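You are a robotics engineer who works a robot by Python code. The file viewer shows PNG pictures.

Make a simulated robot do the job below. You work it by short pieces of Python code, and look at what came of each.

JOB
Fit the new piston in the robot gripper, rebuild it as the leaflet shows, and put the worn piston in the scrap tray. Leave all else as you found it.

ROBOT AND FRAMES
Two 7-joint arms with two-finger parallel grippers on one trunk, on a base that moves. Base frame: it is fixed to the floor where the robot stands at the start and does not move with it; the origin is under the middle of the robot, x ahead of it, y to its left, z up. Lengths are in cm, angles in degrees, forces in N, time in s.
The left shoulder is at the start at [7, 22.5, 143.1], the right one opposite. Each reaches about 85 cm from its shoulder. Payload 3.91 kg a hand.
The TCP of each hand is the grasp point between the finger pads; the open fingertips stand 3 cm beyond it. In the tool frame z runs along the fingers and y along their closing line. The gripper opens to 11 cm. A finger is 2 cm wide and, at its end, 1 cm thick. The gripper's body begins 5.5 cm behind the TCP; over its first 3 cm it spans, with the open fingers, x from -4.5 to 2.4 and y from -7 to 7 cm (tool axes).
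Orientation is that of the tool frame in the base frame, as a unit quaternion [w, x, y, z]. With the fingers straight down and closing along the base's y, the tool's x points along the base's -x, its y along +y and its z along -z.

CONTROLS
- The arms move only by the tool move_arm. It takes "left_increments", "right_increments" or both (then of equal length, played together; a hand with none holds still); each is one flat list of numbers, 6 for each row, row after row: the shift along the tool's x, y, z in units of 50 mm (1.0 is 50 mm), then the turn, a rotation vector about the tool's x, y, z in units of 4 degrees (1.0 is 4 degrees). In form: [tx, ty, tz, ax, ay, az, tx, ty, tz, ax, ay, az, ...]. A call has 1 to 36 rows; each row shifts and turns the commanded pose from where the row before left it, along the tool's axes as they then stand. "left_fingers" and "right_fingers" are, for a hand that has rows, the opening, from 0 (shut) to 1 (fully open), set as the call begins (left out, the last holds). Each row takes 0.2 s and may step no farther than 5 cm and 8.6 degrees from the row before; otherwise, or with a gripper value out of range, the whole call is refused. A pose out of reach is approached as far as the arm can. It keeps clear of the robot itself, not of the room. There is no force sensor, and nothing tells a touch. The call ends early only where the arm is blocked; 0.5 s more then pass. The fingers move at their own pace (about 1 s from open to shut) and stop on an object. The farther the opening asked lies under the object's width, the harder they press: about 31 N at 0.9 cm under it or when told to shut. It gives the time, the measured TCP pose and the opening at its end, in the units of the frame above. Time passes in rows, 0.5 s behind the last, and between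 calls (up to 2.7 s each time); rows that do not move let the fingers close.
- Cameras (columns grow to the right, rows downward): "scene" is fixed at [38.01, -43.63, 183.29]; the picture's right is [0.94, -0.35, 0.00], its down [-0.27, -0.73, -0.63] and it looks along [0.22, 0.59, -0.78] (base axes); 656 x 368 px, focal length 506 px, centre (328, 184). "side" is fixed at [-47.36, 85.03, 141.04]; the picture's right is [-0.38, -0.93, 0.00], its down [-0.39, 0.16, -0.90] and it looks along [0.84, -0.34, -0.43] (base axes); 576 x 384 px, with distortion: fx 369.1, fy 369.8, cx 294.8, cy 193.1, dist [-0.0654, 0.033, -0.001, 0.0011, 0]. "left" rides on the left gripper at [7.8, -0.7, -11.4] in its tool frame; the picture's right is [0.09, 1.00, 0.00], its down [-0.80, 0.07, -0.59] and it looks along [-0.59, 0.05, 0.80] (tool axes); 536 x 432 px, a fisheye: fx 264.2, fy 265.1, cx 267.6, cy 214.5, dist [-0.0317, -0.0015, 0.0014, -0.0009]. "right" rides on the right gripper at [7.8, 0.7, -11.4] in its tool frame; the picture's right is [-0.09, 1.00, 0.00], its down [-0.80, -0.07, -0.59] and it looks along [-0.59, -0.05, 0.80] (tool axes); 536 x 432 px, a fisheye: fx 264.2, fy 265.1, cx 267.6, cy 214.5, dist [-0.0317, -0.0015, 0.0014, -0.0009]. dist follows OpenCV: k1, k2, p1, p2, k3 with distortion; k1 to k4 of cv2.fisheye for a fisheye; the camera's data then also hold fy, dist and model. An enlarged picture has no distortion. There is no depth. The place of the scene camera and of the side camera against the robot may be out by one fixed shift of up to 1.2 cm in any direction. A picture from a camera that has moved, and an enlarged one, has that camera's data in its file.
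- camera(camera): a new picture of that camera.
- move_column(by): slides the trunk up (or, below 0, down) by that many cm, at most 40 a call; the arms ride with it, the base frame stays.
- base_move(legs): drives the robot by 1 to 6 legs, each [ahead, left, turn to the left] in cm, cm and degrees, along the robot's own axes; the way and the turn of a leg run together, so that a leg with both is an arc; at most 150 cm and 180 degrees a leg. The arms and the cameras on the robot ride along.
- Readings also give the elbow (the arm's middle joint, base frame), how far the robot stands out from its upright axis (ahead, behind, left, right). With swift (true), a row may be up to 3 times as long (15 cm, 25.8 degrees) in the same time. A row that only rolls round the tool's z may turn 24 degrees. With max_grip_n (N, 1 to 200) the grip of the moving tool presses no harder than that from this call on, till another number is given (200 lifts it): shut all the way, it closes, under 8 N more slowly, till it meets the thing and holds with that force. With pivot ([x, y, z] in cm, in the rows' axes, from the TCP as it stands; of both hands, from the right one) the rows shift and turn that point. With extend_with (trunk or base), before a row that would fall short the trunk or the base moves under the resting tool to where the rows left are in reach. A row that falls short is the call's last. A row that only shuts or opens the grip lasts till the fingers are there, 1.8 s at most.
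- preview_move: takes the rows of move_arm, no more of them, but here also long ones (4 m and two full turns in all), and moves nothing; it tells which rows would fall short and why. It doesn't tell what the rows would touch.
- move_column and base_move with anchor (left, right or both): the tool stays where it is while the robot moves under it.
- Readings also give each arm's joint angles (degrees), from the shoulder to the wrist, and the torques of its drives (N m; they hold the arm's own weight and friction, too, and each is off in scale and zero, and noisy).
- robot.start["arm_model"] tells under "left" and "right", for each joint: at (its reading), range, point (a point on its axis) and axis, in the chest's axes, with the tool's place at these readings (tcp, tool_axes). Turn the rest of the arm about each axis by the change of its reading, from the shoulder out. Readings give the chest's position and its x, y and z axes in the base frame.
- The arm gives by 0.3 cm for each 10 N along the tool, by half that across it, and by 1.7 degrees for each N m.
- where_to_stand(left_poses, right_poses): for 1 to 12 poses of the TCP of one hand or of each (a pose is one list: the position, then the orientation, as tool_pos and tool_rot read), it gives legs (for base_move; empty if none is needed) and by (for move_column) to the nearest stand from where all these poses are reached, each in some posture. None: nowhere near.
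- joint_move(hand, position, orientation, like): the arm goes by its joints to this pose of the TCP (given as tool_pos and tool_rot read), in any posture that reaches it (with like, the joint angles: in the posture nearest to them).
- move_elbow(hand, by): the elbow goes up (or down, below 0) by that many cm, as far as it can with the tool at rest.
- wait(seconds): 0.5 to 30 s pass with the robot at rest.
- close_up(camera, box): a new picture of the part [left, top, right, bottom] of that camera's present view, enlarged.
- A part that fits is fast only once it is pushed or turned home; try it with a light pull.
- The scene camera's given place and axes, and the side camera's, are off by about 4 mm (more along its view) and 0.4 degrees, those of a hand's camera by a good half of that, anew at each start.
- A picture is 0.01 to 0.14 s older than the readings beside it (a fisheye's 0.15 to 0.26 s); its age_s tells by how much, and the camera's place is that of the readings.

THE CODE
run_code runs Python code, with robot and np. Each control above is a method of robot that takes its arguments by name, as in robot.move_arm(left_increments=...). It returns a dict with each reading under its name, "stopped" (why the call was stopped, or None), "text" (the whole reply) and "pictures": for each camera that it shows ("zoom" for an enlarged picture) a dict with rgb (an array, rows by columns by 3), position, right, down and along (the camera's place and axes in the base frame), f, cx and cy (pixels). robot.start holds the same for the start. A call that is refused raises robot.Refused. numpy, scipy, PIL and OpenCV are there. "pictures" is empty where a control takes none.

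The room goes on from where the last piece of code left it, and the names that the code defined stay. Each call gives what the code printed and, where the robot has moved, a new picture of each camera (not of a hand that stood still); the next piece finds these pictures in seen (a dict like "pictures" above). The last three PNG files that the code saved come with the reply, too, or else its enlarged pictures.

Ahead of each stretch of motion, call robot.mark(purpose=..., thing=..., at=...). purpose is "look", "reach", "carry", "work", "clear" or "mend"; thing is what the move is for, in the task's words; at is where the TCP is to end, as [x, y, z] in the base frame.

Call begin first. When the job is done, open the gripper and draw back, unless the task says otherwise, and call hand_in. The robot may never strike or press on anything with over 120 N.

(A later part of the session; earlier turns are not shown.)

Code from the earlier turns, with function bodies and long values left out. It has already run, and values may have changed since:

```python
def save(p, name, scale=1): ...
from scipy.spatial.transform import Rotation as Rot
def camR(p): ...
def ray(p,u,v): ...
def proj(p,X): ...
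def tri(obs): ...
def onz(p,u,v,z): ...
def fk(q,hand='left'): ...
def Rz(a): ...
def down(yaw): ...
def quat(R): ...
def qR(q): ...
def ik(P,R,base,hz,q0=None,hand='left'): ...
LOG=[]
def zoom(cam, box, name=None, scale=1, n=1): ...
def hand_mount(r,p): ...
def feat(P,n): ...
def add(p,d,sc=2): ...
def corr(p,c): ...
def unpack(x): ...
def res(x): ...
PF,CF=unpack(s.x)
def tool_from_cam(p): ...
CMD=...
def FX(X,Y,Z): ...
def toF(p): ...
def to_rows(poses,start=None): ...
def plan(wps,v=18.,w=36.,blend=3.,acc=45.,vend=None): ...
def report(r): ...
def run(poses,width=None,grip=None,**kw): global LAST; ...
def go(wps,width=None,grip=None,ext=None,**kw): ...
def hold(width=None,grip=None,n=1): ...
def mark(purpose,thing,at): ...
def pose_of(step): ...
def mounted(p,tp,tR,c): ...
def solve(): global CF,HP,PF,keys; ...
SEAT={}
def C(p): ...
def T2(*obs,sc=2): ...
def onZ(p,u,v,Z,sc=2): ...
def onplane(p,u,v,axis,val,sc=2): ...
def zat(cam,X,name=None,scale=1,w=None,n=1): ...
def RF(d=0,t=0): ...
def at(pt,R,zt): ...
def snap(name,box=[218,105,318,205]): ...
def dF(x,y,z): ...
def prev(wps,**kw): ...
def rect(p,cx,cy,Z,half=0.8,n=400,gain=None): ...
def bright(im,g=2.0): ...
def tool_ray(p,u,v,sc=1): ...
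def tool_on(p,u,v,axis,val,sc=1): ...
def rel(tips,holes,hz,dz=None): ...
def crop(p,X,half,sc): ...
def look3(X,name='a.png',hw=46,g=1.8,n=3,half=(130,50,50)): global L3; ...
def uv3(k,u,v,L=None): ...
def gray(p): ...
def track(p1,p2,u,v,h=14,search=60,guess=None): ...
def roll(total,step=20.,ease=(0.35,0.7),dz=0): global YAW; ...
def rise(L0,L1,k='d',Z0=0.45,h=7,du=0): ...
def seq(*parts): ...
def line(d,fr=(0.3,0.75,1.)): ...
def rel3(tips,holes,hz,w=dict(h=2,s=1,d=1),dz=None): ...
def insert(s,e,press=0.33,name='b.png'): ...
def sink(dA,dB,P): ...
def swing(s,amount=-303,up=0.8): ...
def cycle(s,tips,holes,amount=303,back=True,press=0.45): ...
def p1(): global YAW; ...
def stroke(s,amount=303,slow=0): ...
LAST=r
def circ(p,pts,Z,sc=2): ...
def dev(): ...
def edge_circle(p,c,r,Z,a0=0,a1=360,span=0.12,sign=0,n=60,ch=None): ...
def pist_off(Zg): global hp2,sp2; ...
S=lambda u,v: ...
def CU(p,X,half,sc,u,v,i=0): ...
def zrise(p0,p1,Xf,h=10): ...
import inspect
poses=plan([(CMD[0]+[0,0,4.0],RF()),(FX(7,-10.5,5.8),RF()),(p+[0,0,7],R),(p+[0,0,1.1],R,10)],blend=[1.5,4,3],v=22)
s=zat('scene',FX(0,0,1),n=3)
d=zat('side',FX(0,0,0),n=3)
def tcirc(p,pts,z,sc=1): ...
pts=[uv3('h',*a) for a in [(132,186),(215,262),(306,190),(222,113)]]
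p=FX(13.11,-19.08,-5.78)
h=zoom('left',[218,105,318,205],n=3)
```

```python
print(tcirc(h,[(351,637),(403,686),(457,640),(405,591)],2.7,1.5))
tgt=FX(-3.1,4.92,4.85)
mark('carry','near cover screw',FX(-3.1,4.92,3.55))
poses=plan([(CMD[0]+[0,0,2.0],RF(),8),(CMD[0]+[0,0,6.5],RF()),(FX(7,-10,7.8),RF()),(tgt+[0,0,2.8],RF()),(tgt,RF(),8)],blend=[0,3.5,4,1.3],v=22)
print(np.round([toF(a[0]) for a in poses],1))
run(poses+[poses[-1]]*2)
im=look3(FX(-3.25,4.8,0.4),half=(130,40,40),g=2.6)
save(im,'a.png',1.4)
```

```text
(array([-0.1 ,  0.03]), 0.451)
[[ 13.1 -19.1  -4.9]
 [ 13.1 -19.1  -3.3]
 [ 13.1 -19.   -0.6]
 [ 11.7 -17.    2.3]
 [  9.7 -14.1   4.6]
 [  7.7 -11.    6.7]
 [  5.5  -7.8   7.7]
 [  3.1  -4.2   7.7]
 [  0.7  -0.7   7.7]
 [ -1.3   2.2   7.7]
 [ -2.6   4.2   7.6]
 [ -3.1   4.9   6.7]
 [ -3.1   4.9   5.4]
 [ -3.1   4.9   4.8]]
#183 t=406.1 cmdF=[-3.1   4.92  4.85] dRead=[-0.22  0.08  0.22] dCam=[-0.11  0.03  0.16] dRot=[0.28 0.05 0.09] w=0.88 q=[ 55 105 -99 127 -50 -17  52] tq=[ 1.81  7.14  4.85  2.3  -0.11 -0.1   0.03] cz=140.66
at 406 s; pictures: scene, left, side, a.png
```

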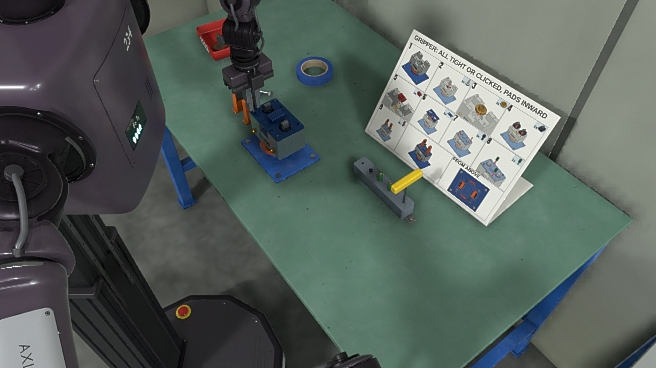

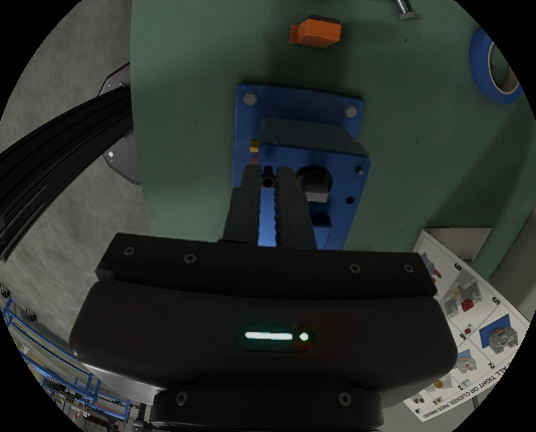

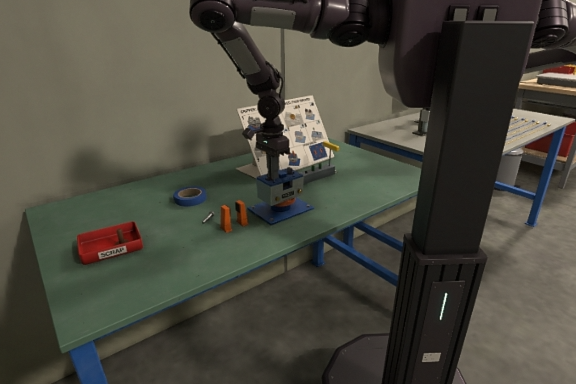

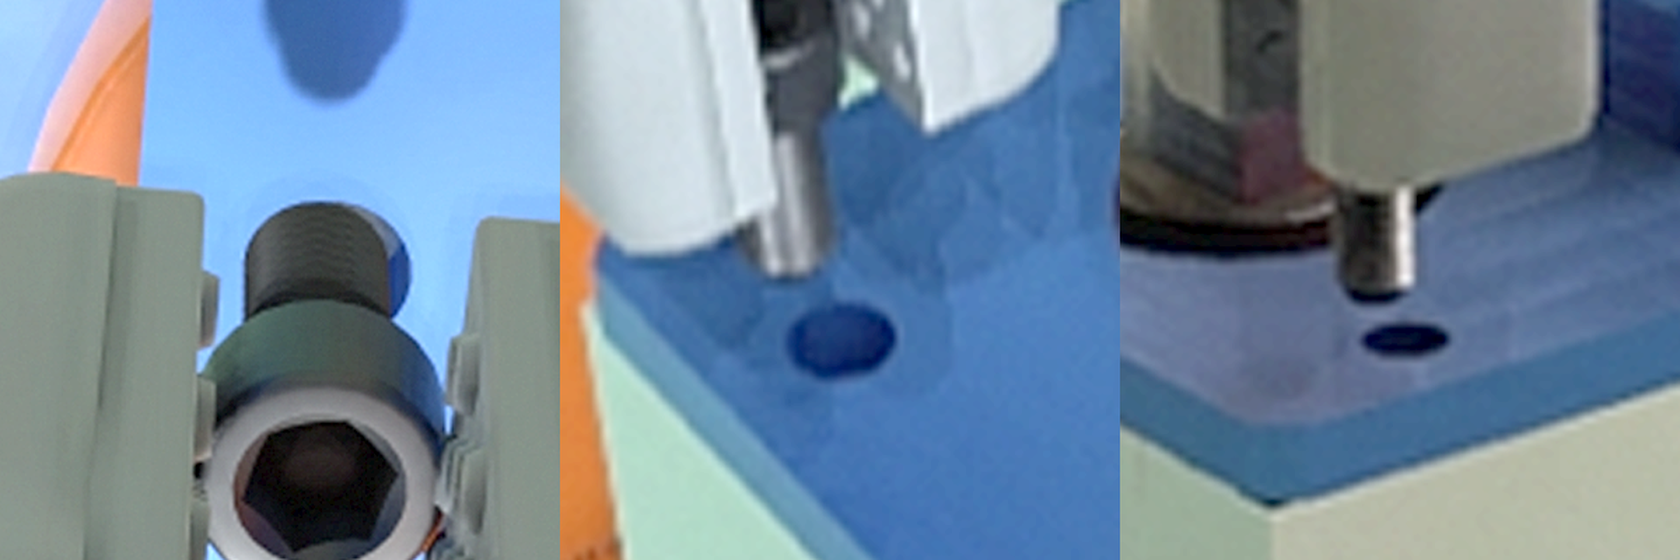

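```python
k=1/1.4
def sc_(d): return {a:(v[0]*k,v[1]*k) for a,v in d.items()}
print(rel3(sc_(dict(s=(788,254),d=(1375,291))),sc_(dict(s=(842,341),d=(1405,339))),-0.05))
print(rel3(sc_(dict(h=(319,255),s=(788,254),d=(1375,291))),sc_(dict(h=(331,272),s=(842,341),d=(1405,339))),-0.05))
print('head',tcirc(L3['h'],[uv3('h',u*k,v*k) for u,v in [(207,478),(325,383),(437,482)]],2.7))
print('tip',tcirc(L3['h'],[uv3('h',u*k,v*k) for u,v in [(246,264),(318,202),(390,266)]],4.6))
print('hole',circ(L3['h'],[uv3('h',u*k,v*k) for u,v in [(345,203),(392,225),(411,270),(395,315)]],-0.05,1), 'tip',circ(L3['h'],[uv3('h',u*k,v*k) for u,v in [(246,264),(318,202),(390,266)]],0.45,1))
```

```text
(array([-0.1 ,  0.33,  0.52]), array([-0., -0., -0.,  0.,  0.,  0.]))
(array([-0.09,  0.33,  0.51]), array([-0.01,  0.  , -0.  ,  0.02, -0.01, -0.  ,  0.01,  0.01,  0.  ]))
head (array([-0.09,  0.03]), 0.439)
tip (array([-0.13,  0.01]), 0.301)
hole (array([-3.01,  4.63]), 0.327, 0.002) tip (array([-3.1 ,  4.89]), 0.297, 0.0)
at 406 s; pictures: none, as the robot has not moved
```

```python
mark('carry','near cover screw',CMD[0]+dF(0.09,-0.33,-1.3))
run(line(dF(0.09,-0.33,-0.33),(0.5,1.,1.,1.)))
im=look3(FX(-3.25,4.8,0.4),half=(130,40,40),g=2.6)
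save(im,'a.png',1.4)
```

```text
#184 t=406.9 cmdF=[-3.01  4.59  4.52] dRead=[-0.22  0.1   0.4 ] dCam=[-0.2   0.11  0.17] dRot=[0.22 0.1  0.1 ] w=0.88 q=[ 55 104 -99 127 -49 -17  52] tq=[ 0.92  7.75  4.13  2.35  0.05 -0.07 -0.09] cz=140.66
at 407 s; pictures: scene, left, side, a.png
```

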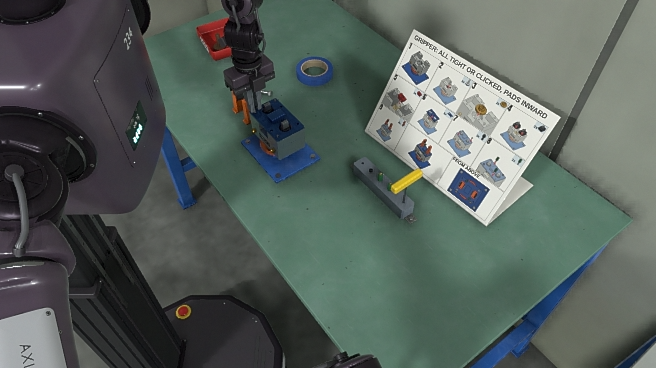

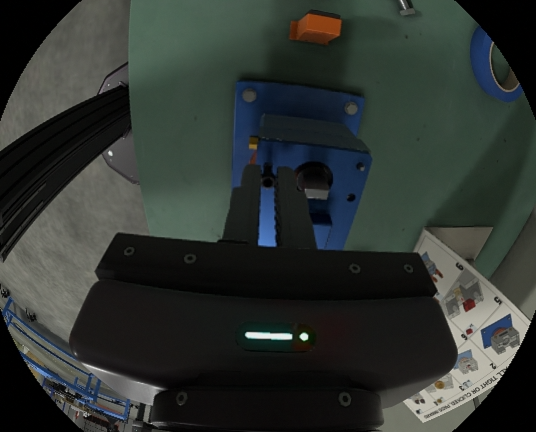

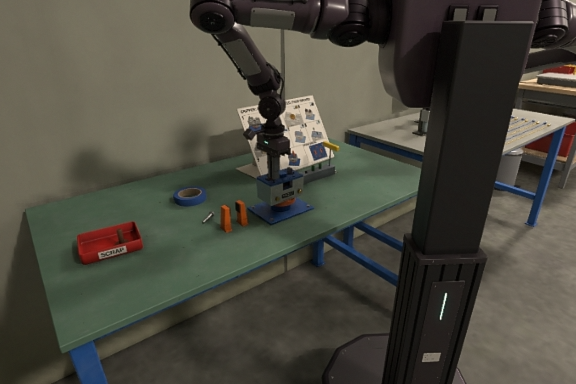

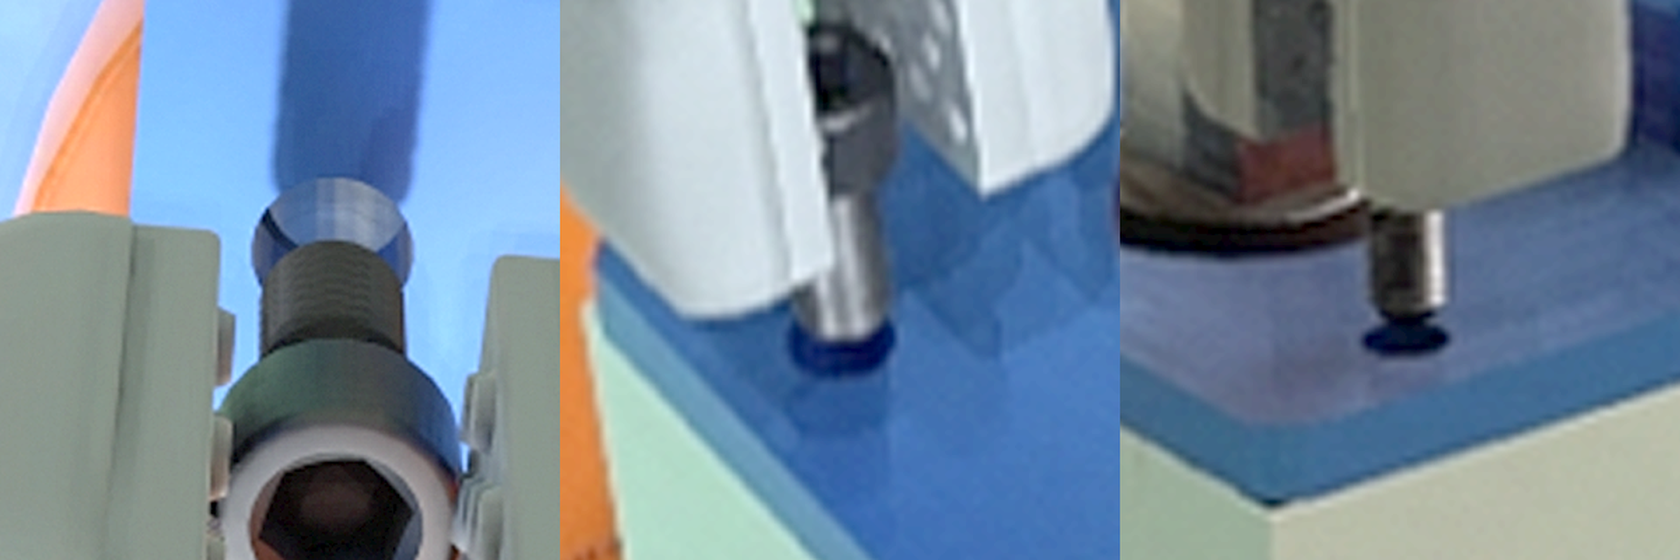

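```python
print(rel3(sc_(dict(h=(334,294),s=(846,316),d=(1408,313))),sc_(dict(h=(332,247),s=(842,341),d=(1405,339))),-0.05))
mark('carry','near cover screw',CMD[0]+dF(0,0.01,-1.25))
run(line(dF(-0.01,0.01,-1.05),(0.15,0.35,0.6,0.82,1.,1.)))
im=look3(FX(-3.25,4.8,0.6),half=(130,40,40),g=2.6)
save(im,'a.png',1.4)
```

```text
(array([ 0.02, -0.08,  0.23]), array([ 0.  ,  0.03, -0.01, -0.  , -0.01, -0.01, -0.  , -0.03,  0.04]))
#185 t=408.2 cmdF=[-3.02  4.6   3.47] dRead=[-0.25  0.04  0.17] dCam=[-0.29  0.1   0.18] dRot=[0.19 0.05 0.13] w=0.88 q=[  54  102 -100  125  -47  -18   52] tq=[ 1.39  7.24  4.45  2.44  0.06 -0.06 -0.1 ] cz=140.67
at 408 s; pictures: scene, left, side, a.png
```

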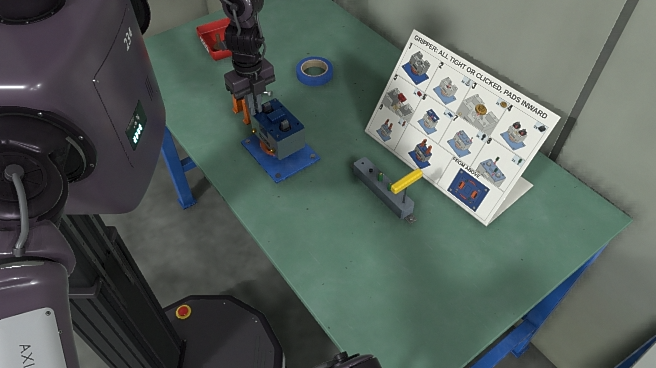

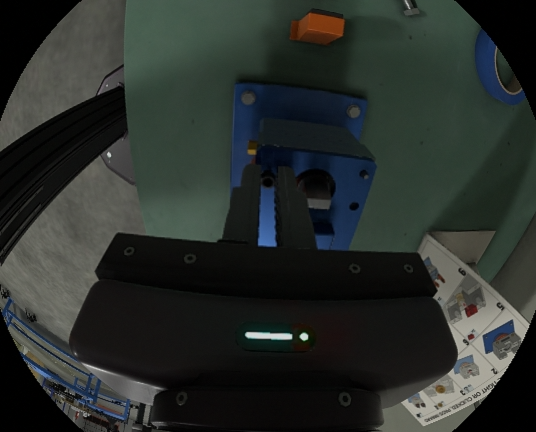

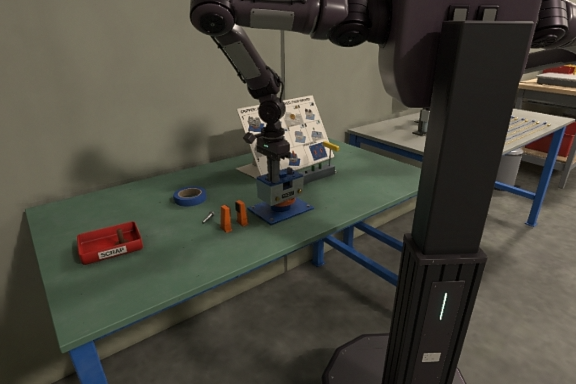

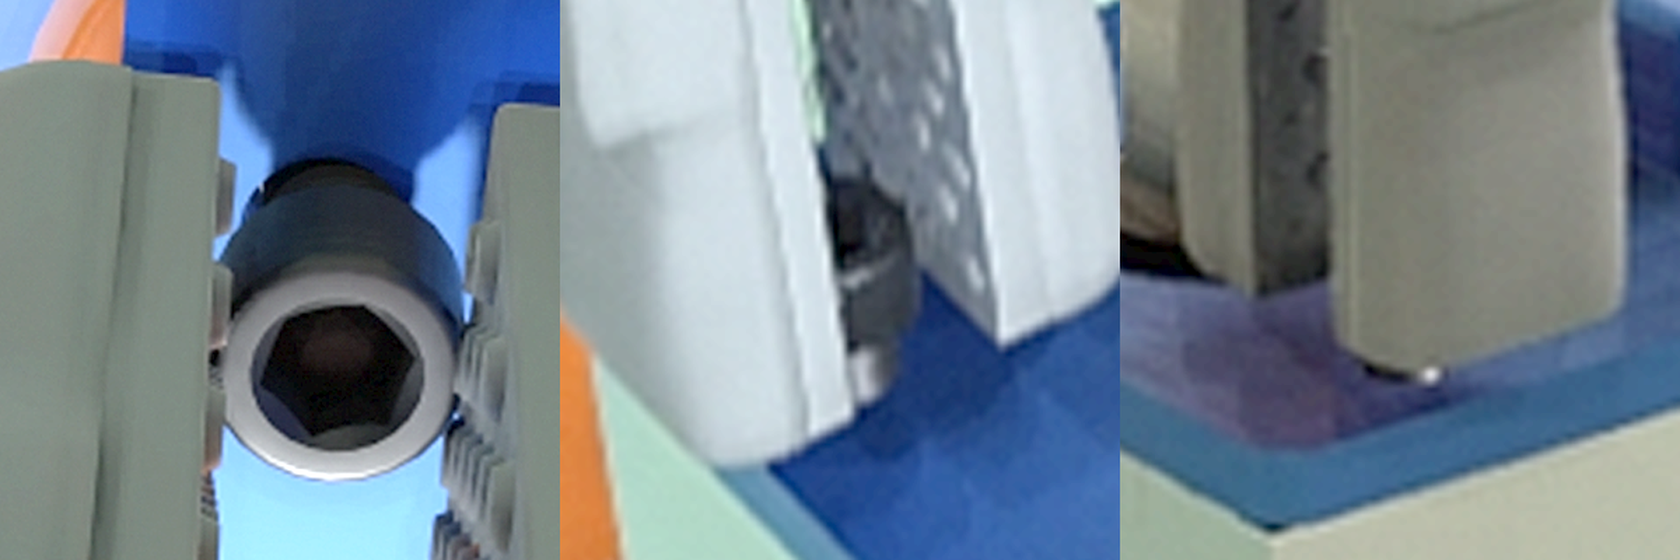

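```python
rows=[0,0,0,0,0,23/4]*3
try: print(robot.preview_move(left_increments=rows,pivot=[-0.09,0.01,0])['text'])
except Exception as e: print('ERR',e)
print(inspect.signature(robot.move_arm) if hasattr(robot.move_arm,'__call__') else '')
print(T2((L3['h'],*uv3('h',338*k,374*k)),(L3['s'],*uv3('s',850*k,228*k)),sc=1))
YAW=0; print(np.round([np.degrees(Rot.from_matrix(a[1]@RF().T).as_rotvec()[2]) for a in roll(-213,step=23)])); YAW=0
```

```text
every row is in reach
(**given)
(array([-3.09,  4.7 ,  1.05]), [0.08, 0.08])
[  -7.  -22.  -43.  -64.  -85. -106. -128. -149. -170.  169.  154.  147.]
at 408 s; pictures: scene, side
```

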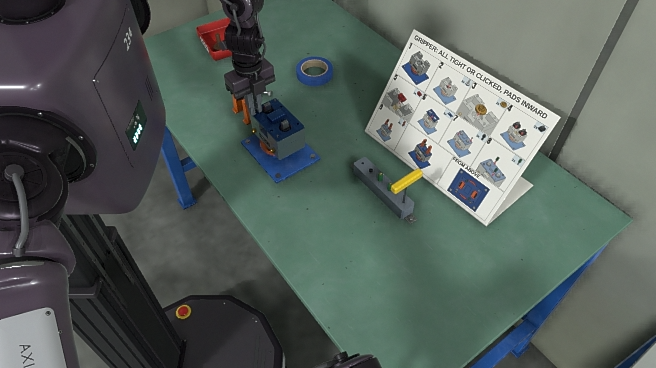

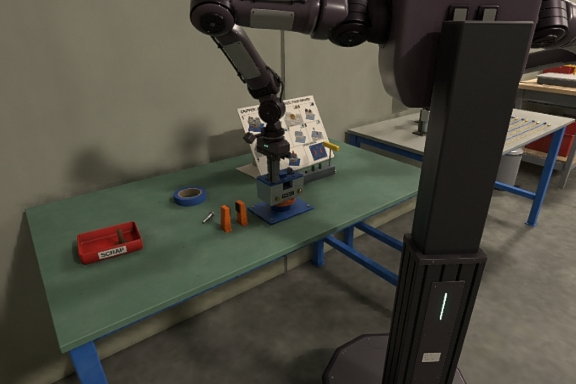

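```python
def proll(total,pv=(0,0),pre=(),step=23,width=None,grip=None,tail=1):
    """shift rows 'pre' (list of F offsets), then roll about the tool point pv"""
    global LAST,YAW
    keep=[CMD[0].copy(),CMD[1].copy()]; y0=YAW
    ps=[(CMD[0]+dF(*a),CMD[1]) for a in pre]
    p1=ps[-1][0] if ps else CMD[0]
    rl=[(p1,a[1]) for a in roll(total,step=step)]
    rows=to_rows(ps+rl+[rl[-1]]*tail); pv=np.array([pv[0],pv[1],0.])
    a=dict(left_increments=rows)
    if np.abs(pv).max()>0: a['pivot']=[float(v) for v in pv]
    if width is not None: a['left_fingers']=float(np.clip(width/11,0,1))
    if grip is not None: a['max_grip_n']=grip
    try: r=robot.move_arm(**a)
    except robot.Refused: YAW=y0; raise
    LAST=r; CMD[0]=p1+keep[1]@pv-rl[-1][1]@pv; CMD[1]=rl[-1][1].copy(); report(r)
    if r['stopped']: print(r['text']); raise RuntimeError('stopped')
    return r
LA0=dict(L3)
mark('work','near cover screw',CMD[0]+[0,0,-0.22])
try:
    proll(-213,(-0.09,0.01),pre=[(0,0,-0.12),(0,0,-0.22)],tail=2)
    im=look3(FX(-3.25,4.8,0.6),half=(130,40,40),g=2.6); save(im,'a.png',1.4)
except robot.Refused as e: print('refused',e)
```

```text
#186 t=411.5 cmdF=[-3.05  4.43  3.25] dRead=[-0.15  0.25  0.39] dCam=[-0.09  0.37  0.27] dRot=[ 0.39 -0.15 -0.06] w=0.87 q=[  42  102  -90  125  -46  -17 -160] tq=[ 2.28  5.89  4.55  3.61  1.37  0.83 -0.05] cz=140.59
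at 412 s; pictures: scene, left, side, a.png
```

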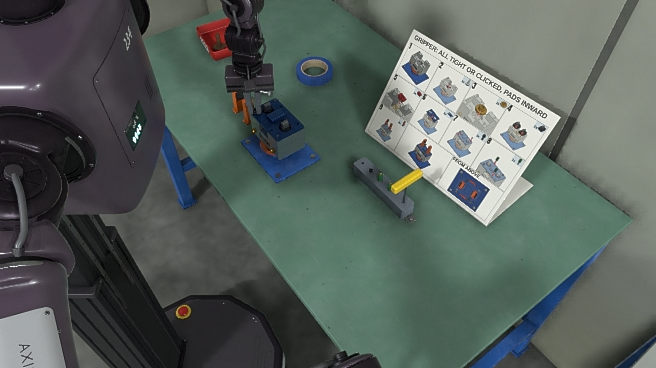

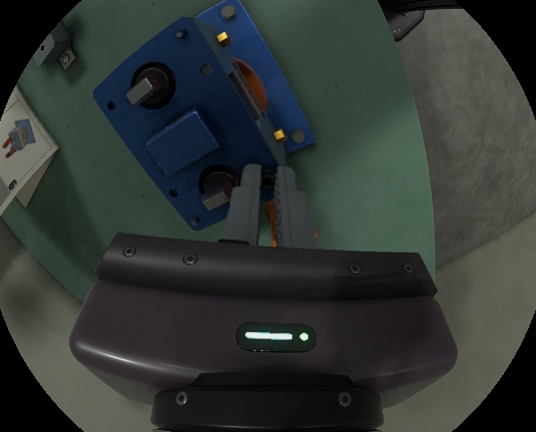

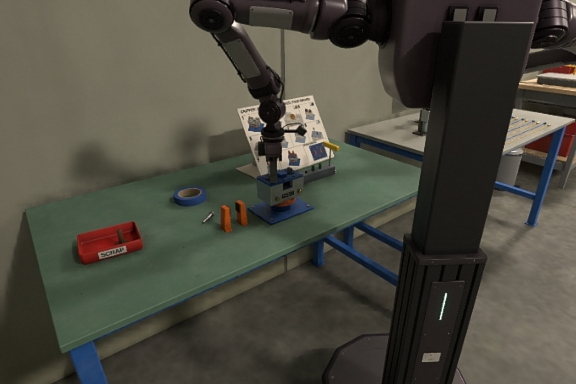

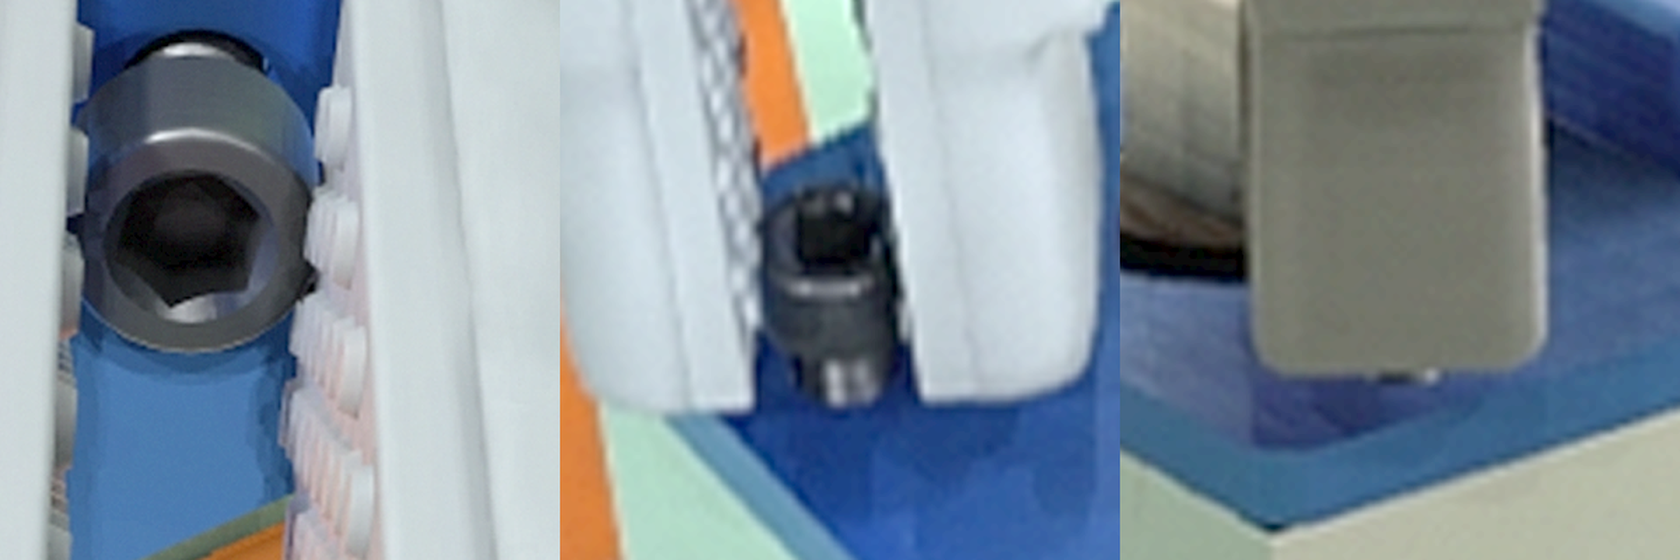

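```python
def back(total,cF,width=1.75,tail=2):
    c=FX(*cF); d=Rz(PF['yaw']).T@(c-CMD[0])
    return proll(total,pre=[(0,0,0),tuple(d)],width=width,tail=tail)
mark('work','near cover screw',FX(-3.02,4.66,3.22))
back(320,(-3.02,4.66,3.22)); print(YAW)
im=look3(FX(-3.25,4.8,0.6),half=(130,40,40),g=2.6); save(im,'a.png',1.4)
LA1=dict(L3)
```

```text
#187 t=416.4 cmdF=[-3.02  4.66  3.22] dRead=[-0.27  0.    0.23] dCam=[-0.14 -0.07  0.19] dRot=[ 0.04 -0.11  0.04] w=1.75 q=[  58  103 -103  125  -48  -18  159] tq=[ 1.45  6.56  4.4   2.52  0.01 -0.03 -0.07] cz=140.26 
107
at 416 s; pictures: scene, left, side, a.png
```

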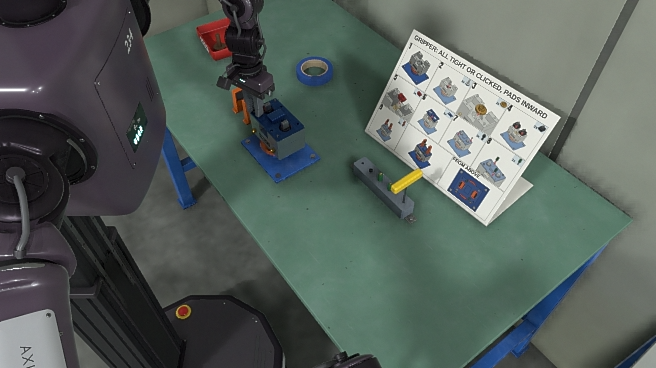

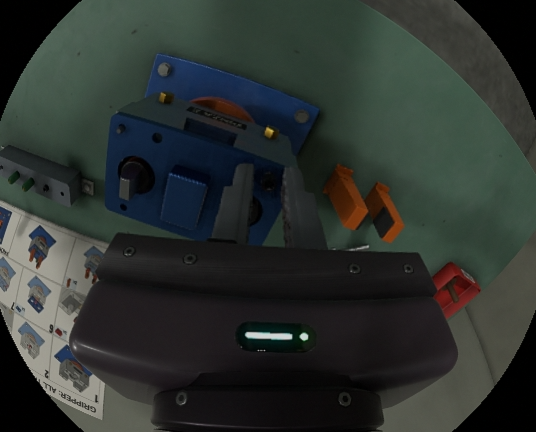

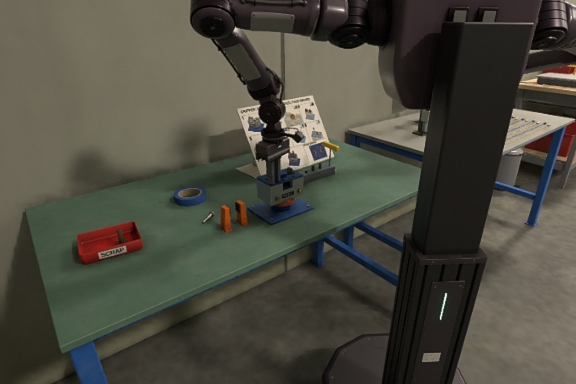

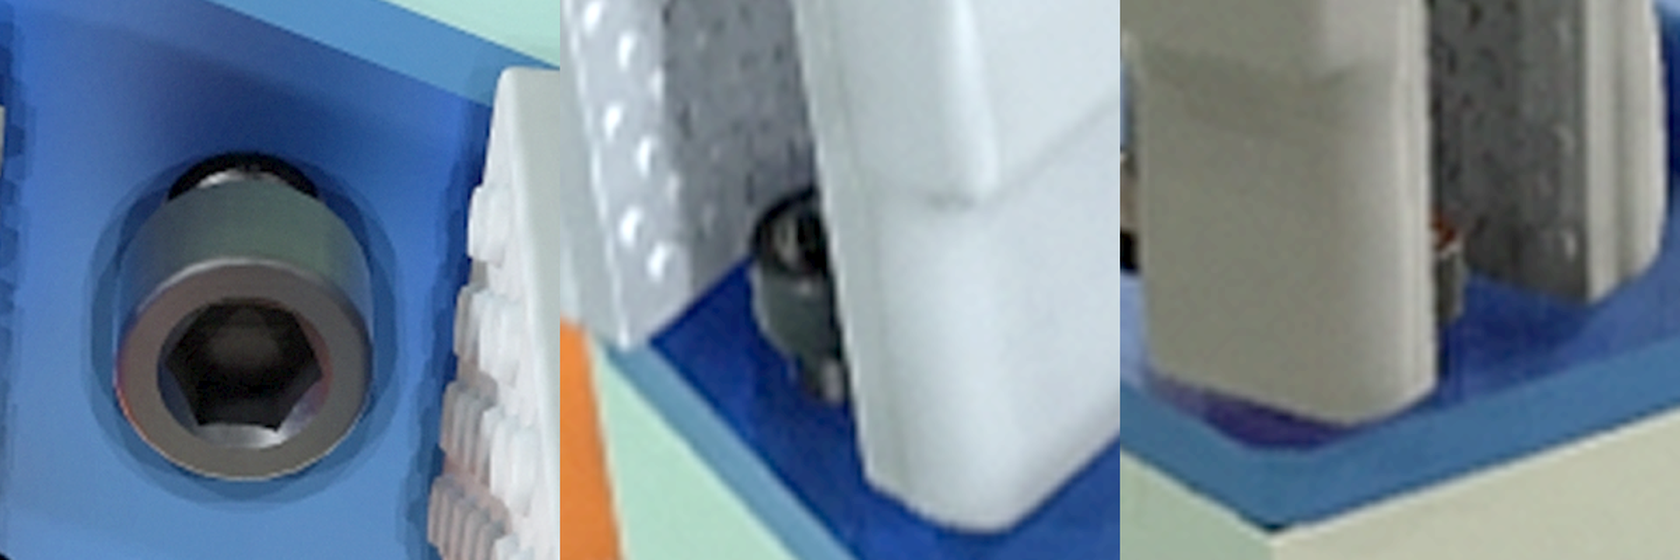

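```python
def headZ(L,head,hole):
    p=L['h']; H=[uv3('h',u*k,v*k,L) for u,v in head]; O=[uv3('h',u*k,v*k,L) for u,v in hole]
    q=np.array([onZ(p,u,v,-0.05,1)[:2] for u,v in O])
    from scipy.optimize import least_squares
    c0=circ(p,H,1.0,1)[0]
    c=least_squares(lambda c:np.linalg.norm(q-c,axis=1)-0.33,c0).x
    Zs=np.arange(0.2,1.5,0.005); D=[np.linalg.norm(circ(p,H,Z,1)[0]-c) for Z in Zs]; Z=Zs[np.argmin(D)]
    zt=toF(np.array(LOG[p['step']-1]['pc']))[2]-Z
    return round(Z,3),round(min(D),3),tcirc(p,H,zt)
print('now',headZ(LA1,[(115,372),(244,256),(372,374),(243,481)],[(167,193),(243,151),(320,197)]))
print('before',headZ(LA0,[(223,372),(340,270),(455,376),(337,481)],[(262,190),(337,158),(400,188)]))
print(SEAT['A0']['half'])
for nm in ('A0','B0'):
    L=SEAT[nm]; save(np.hstack([bright(crop(L[a],L['X'],hf_,200/hf_),2.6) for a,hf_ in zip('hsd',L['half'])]),nm+'.png',1.4)
```

```text
now (np.float64(1.06), np.float64(0.003), (array([-0.07,  0.09]), 0.483))
before (np.float64(1.095), np.float64(0.03), (array([-0.02,  0.02]), 0.447))
(80, 30, 30)
at 416 s; pictures: A0.png, B0.png
```

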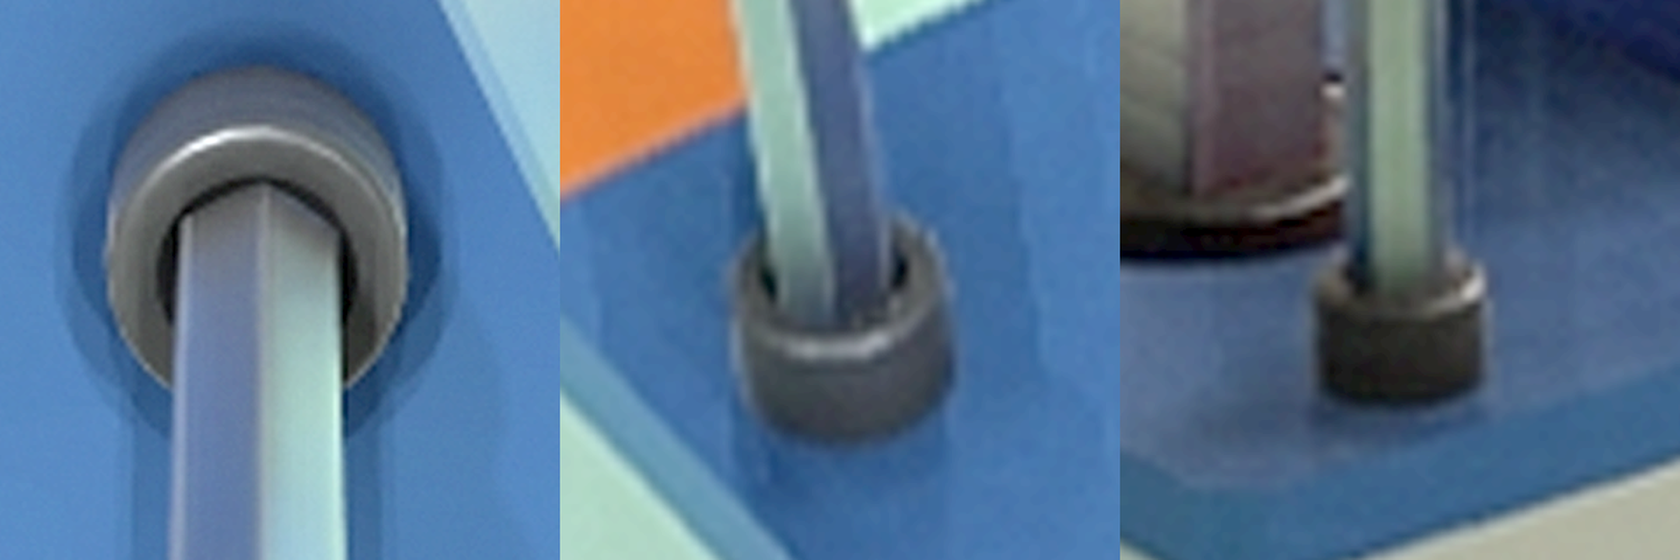

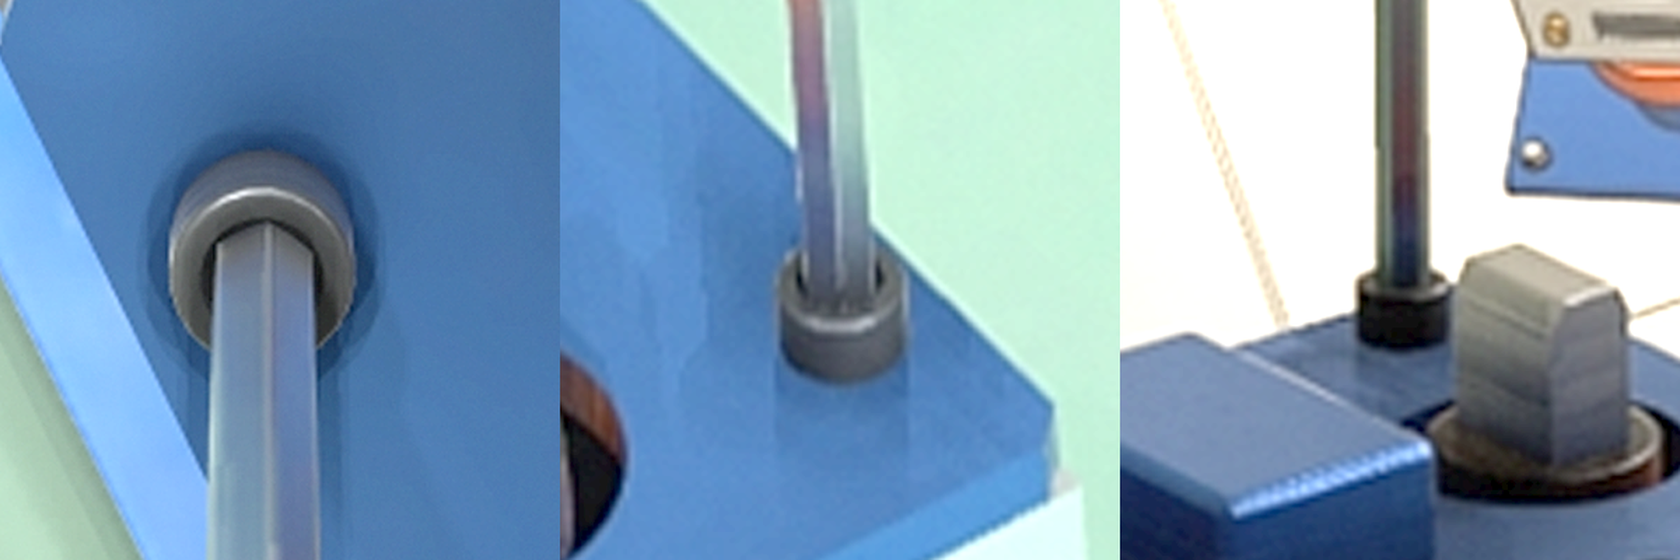

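```python
def fstroke(name,cF,total=320,sh=(0,0,0),swing_=True,X=None):
    mark('work',name,CMD[0])
    r=proll(-total,pre=[sh,sh,sh],width=0,tail=1)
    im0=look3(X,half=(130,40,40),g=2.6,name=None); global LE; LE=dict(L3)
    if swing_:
        back(total,cF)
        im=look3(X,half=(130,40,40),g=2.6,name=None); save(np.vstack([im0,im]),'a.png',1.4)
    else: save(im0,'a.png',1.4)
    return dict(L3)
XA=FX(-3.25,4.8,0.6)
LA2=fstroke('near cover screw',(-3.0,4.73,3.2),sh=(0.02,0.07,-0.02),X=XA)
```

```text
#188 t=421.0 cmdF=[-3.    4.73  3.2 ] dRead=[-0.18  0.13  0.16] dCam=[-0.16  0.12  0.17] dRot=[ 0.11 -0.07 -0.  ] w=0.88 q=[  46  101  -94  124  -45  -17 -161] tq=[ 2.5   8.46  5.93  1.75  0.48 -0.36 -0.12] cz=140.83 
#189 t=425.8 cmdF=[-3.    4.73  3.2 ] dRead=[-0.15  0.12  0.09] dCam=[-0.22 -0.09  0.15] dRot=[ 0.06 -0.25  0.07] w=1.8 q=[  58  103 -103  125  -48  -18  158] tq=[ 1.66  7.23  4.72  3.01  0.   -0.02 -0.06] cz=140.44
at 426 s; pictures: scene, side, a.png
```

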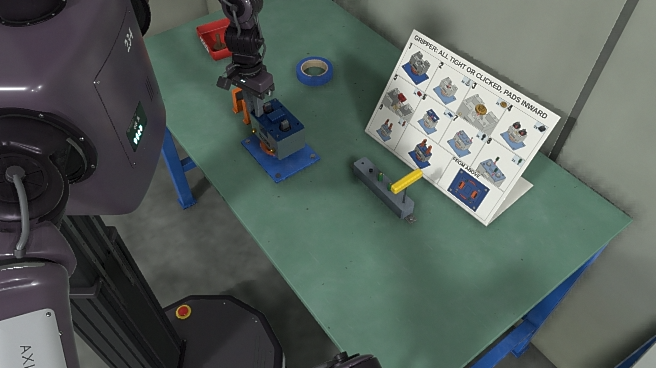

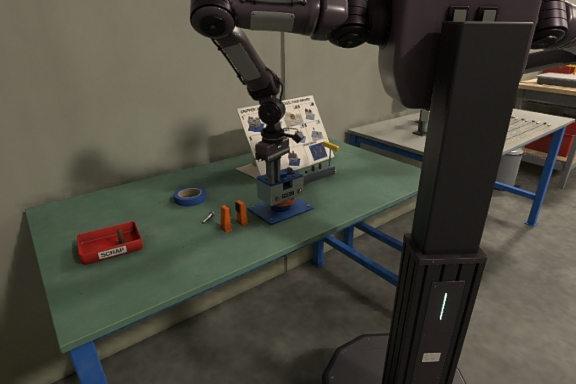

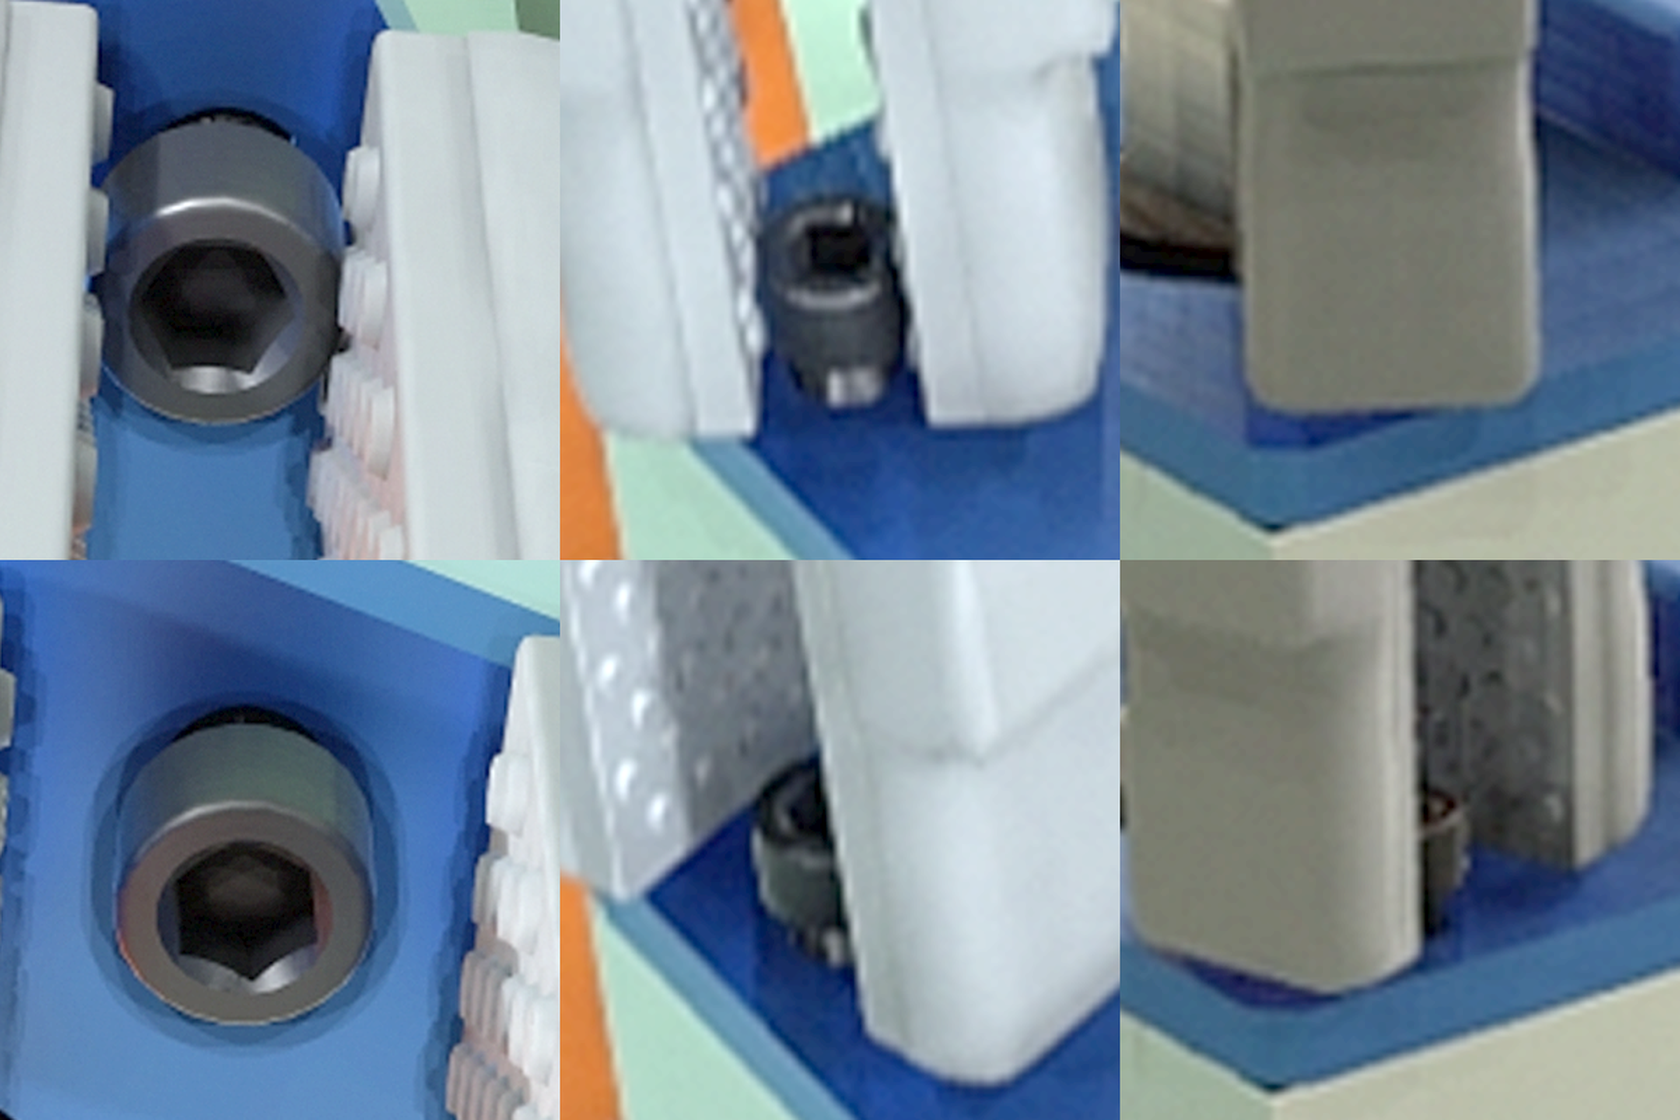

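```python
print('now',headZ(LA2,[(117,355),(246,240),(374,357),(245,466)],[(185,172),(247,146),(305,172)]))
LEs=[LE]
for i in range(3):
    LA3=fstroke('near cover screw',(-3.0,4.73,3.17-0.02*i),X=XA); LEs.append(LE)
print(YAW)
ims=[bright(crop(L['s'],FX(-3.25,4.8,0.5),25,8),2.6) for L in LEs+[SEAT['A0']]]
save(np.hstack(ims[:4]),'b.png'); save(np.hstack(ims[3:]),'c.png')
```

```text
now (np.float64(0.97), np.float64(0.003), (array([0.01, 0.03]), 0.482))
#190 t=430.6 cmdF=[-3.    4.73  3.2 ] dRead=[-0.19  0.2   0.13] dCam=[-0.12  0.07 -0.02] dRot=[0.16 0.08 0.05] w=0.85 q=[  39  102  -87  125  -44  -17 -160] tq=[ 2.86  9.5   5.91  1.44  0.59 -0.22  0.  ] cz=140.32 
#191 t=435.6 cmdF=[-3.    4.73  3.17] dRead=[-0.33 -0.02  0.24] dCam=[-0.08 -0.    0.09] dRot=[-0.19 -0.2   0.19] w=1.77 q=[  57  103 -103  125  -47  -18  158] tq=[ 1.6   7.91  4.39  2.64 -0.11 -0.14 -0.04] cz=140.35 
#192 t=440.3 cmdF=[-3.    4.73  3.17] dRead=[-0.26  0.12 -0.  ] dCam=[-0.16  0.01  0.12] dRot=[-0.03  0.21 -0.03] w=0.86 q=[  44  101  -92  124  -44  -17 -161] tq=[ 3.49  9.83  6.37  1.79  0.44 -0.46  0.  ] cz=140.69 
#193 t=445.0 cmdF=[-3.    4.73  3.15] dRead=[-0.32  0.09  0.24] dCam=[-0.15  0.04  0.09] dRot=[ 0.05 -0.07  0.14] w=1.78 q=[  59  102 -105  124  -47  -18  158] tq=[ 0.38  6.63  4.26  2.5   0.07 -0.1  -0.16] cz=140.64 
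#194 t=449.6 cmdF=[-3.    4.73  3.15] dRead=[-0.31  0.11  0.2 ] dCam=[0.04 0.02 0.04] dRot=[ 0.03  0.18 -0.26] w=0.9 q=[  43  102  -91  125  -45  -17 -161] tq=[ 2.57  8.83  5.61  1.66  0.49 -0.38  0.04] cz=140.53 
#195 t=454.4 cmdF=[-3.    4.73  3.13] dRead=[-0.09 -0.    0.25] dCam=[-0.25 -0.04  0.06] dRot=[ 0.12 -0.04  0.06] w=1.79 q=[  57  102 -102  125  -48  -18  158] tq=[ 1.6   6.26  4.61  2.29  0.01  0.01 -0.05] cz=140.35 
107
at 454 s; pictures: scene, side, a.png, b.png, c.png
```

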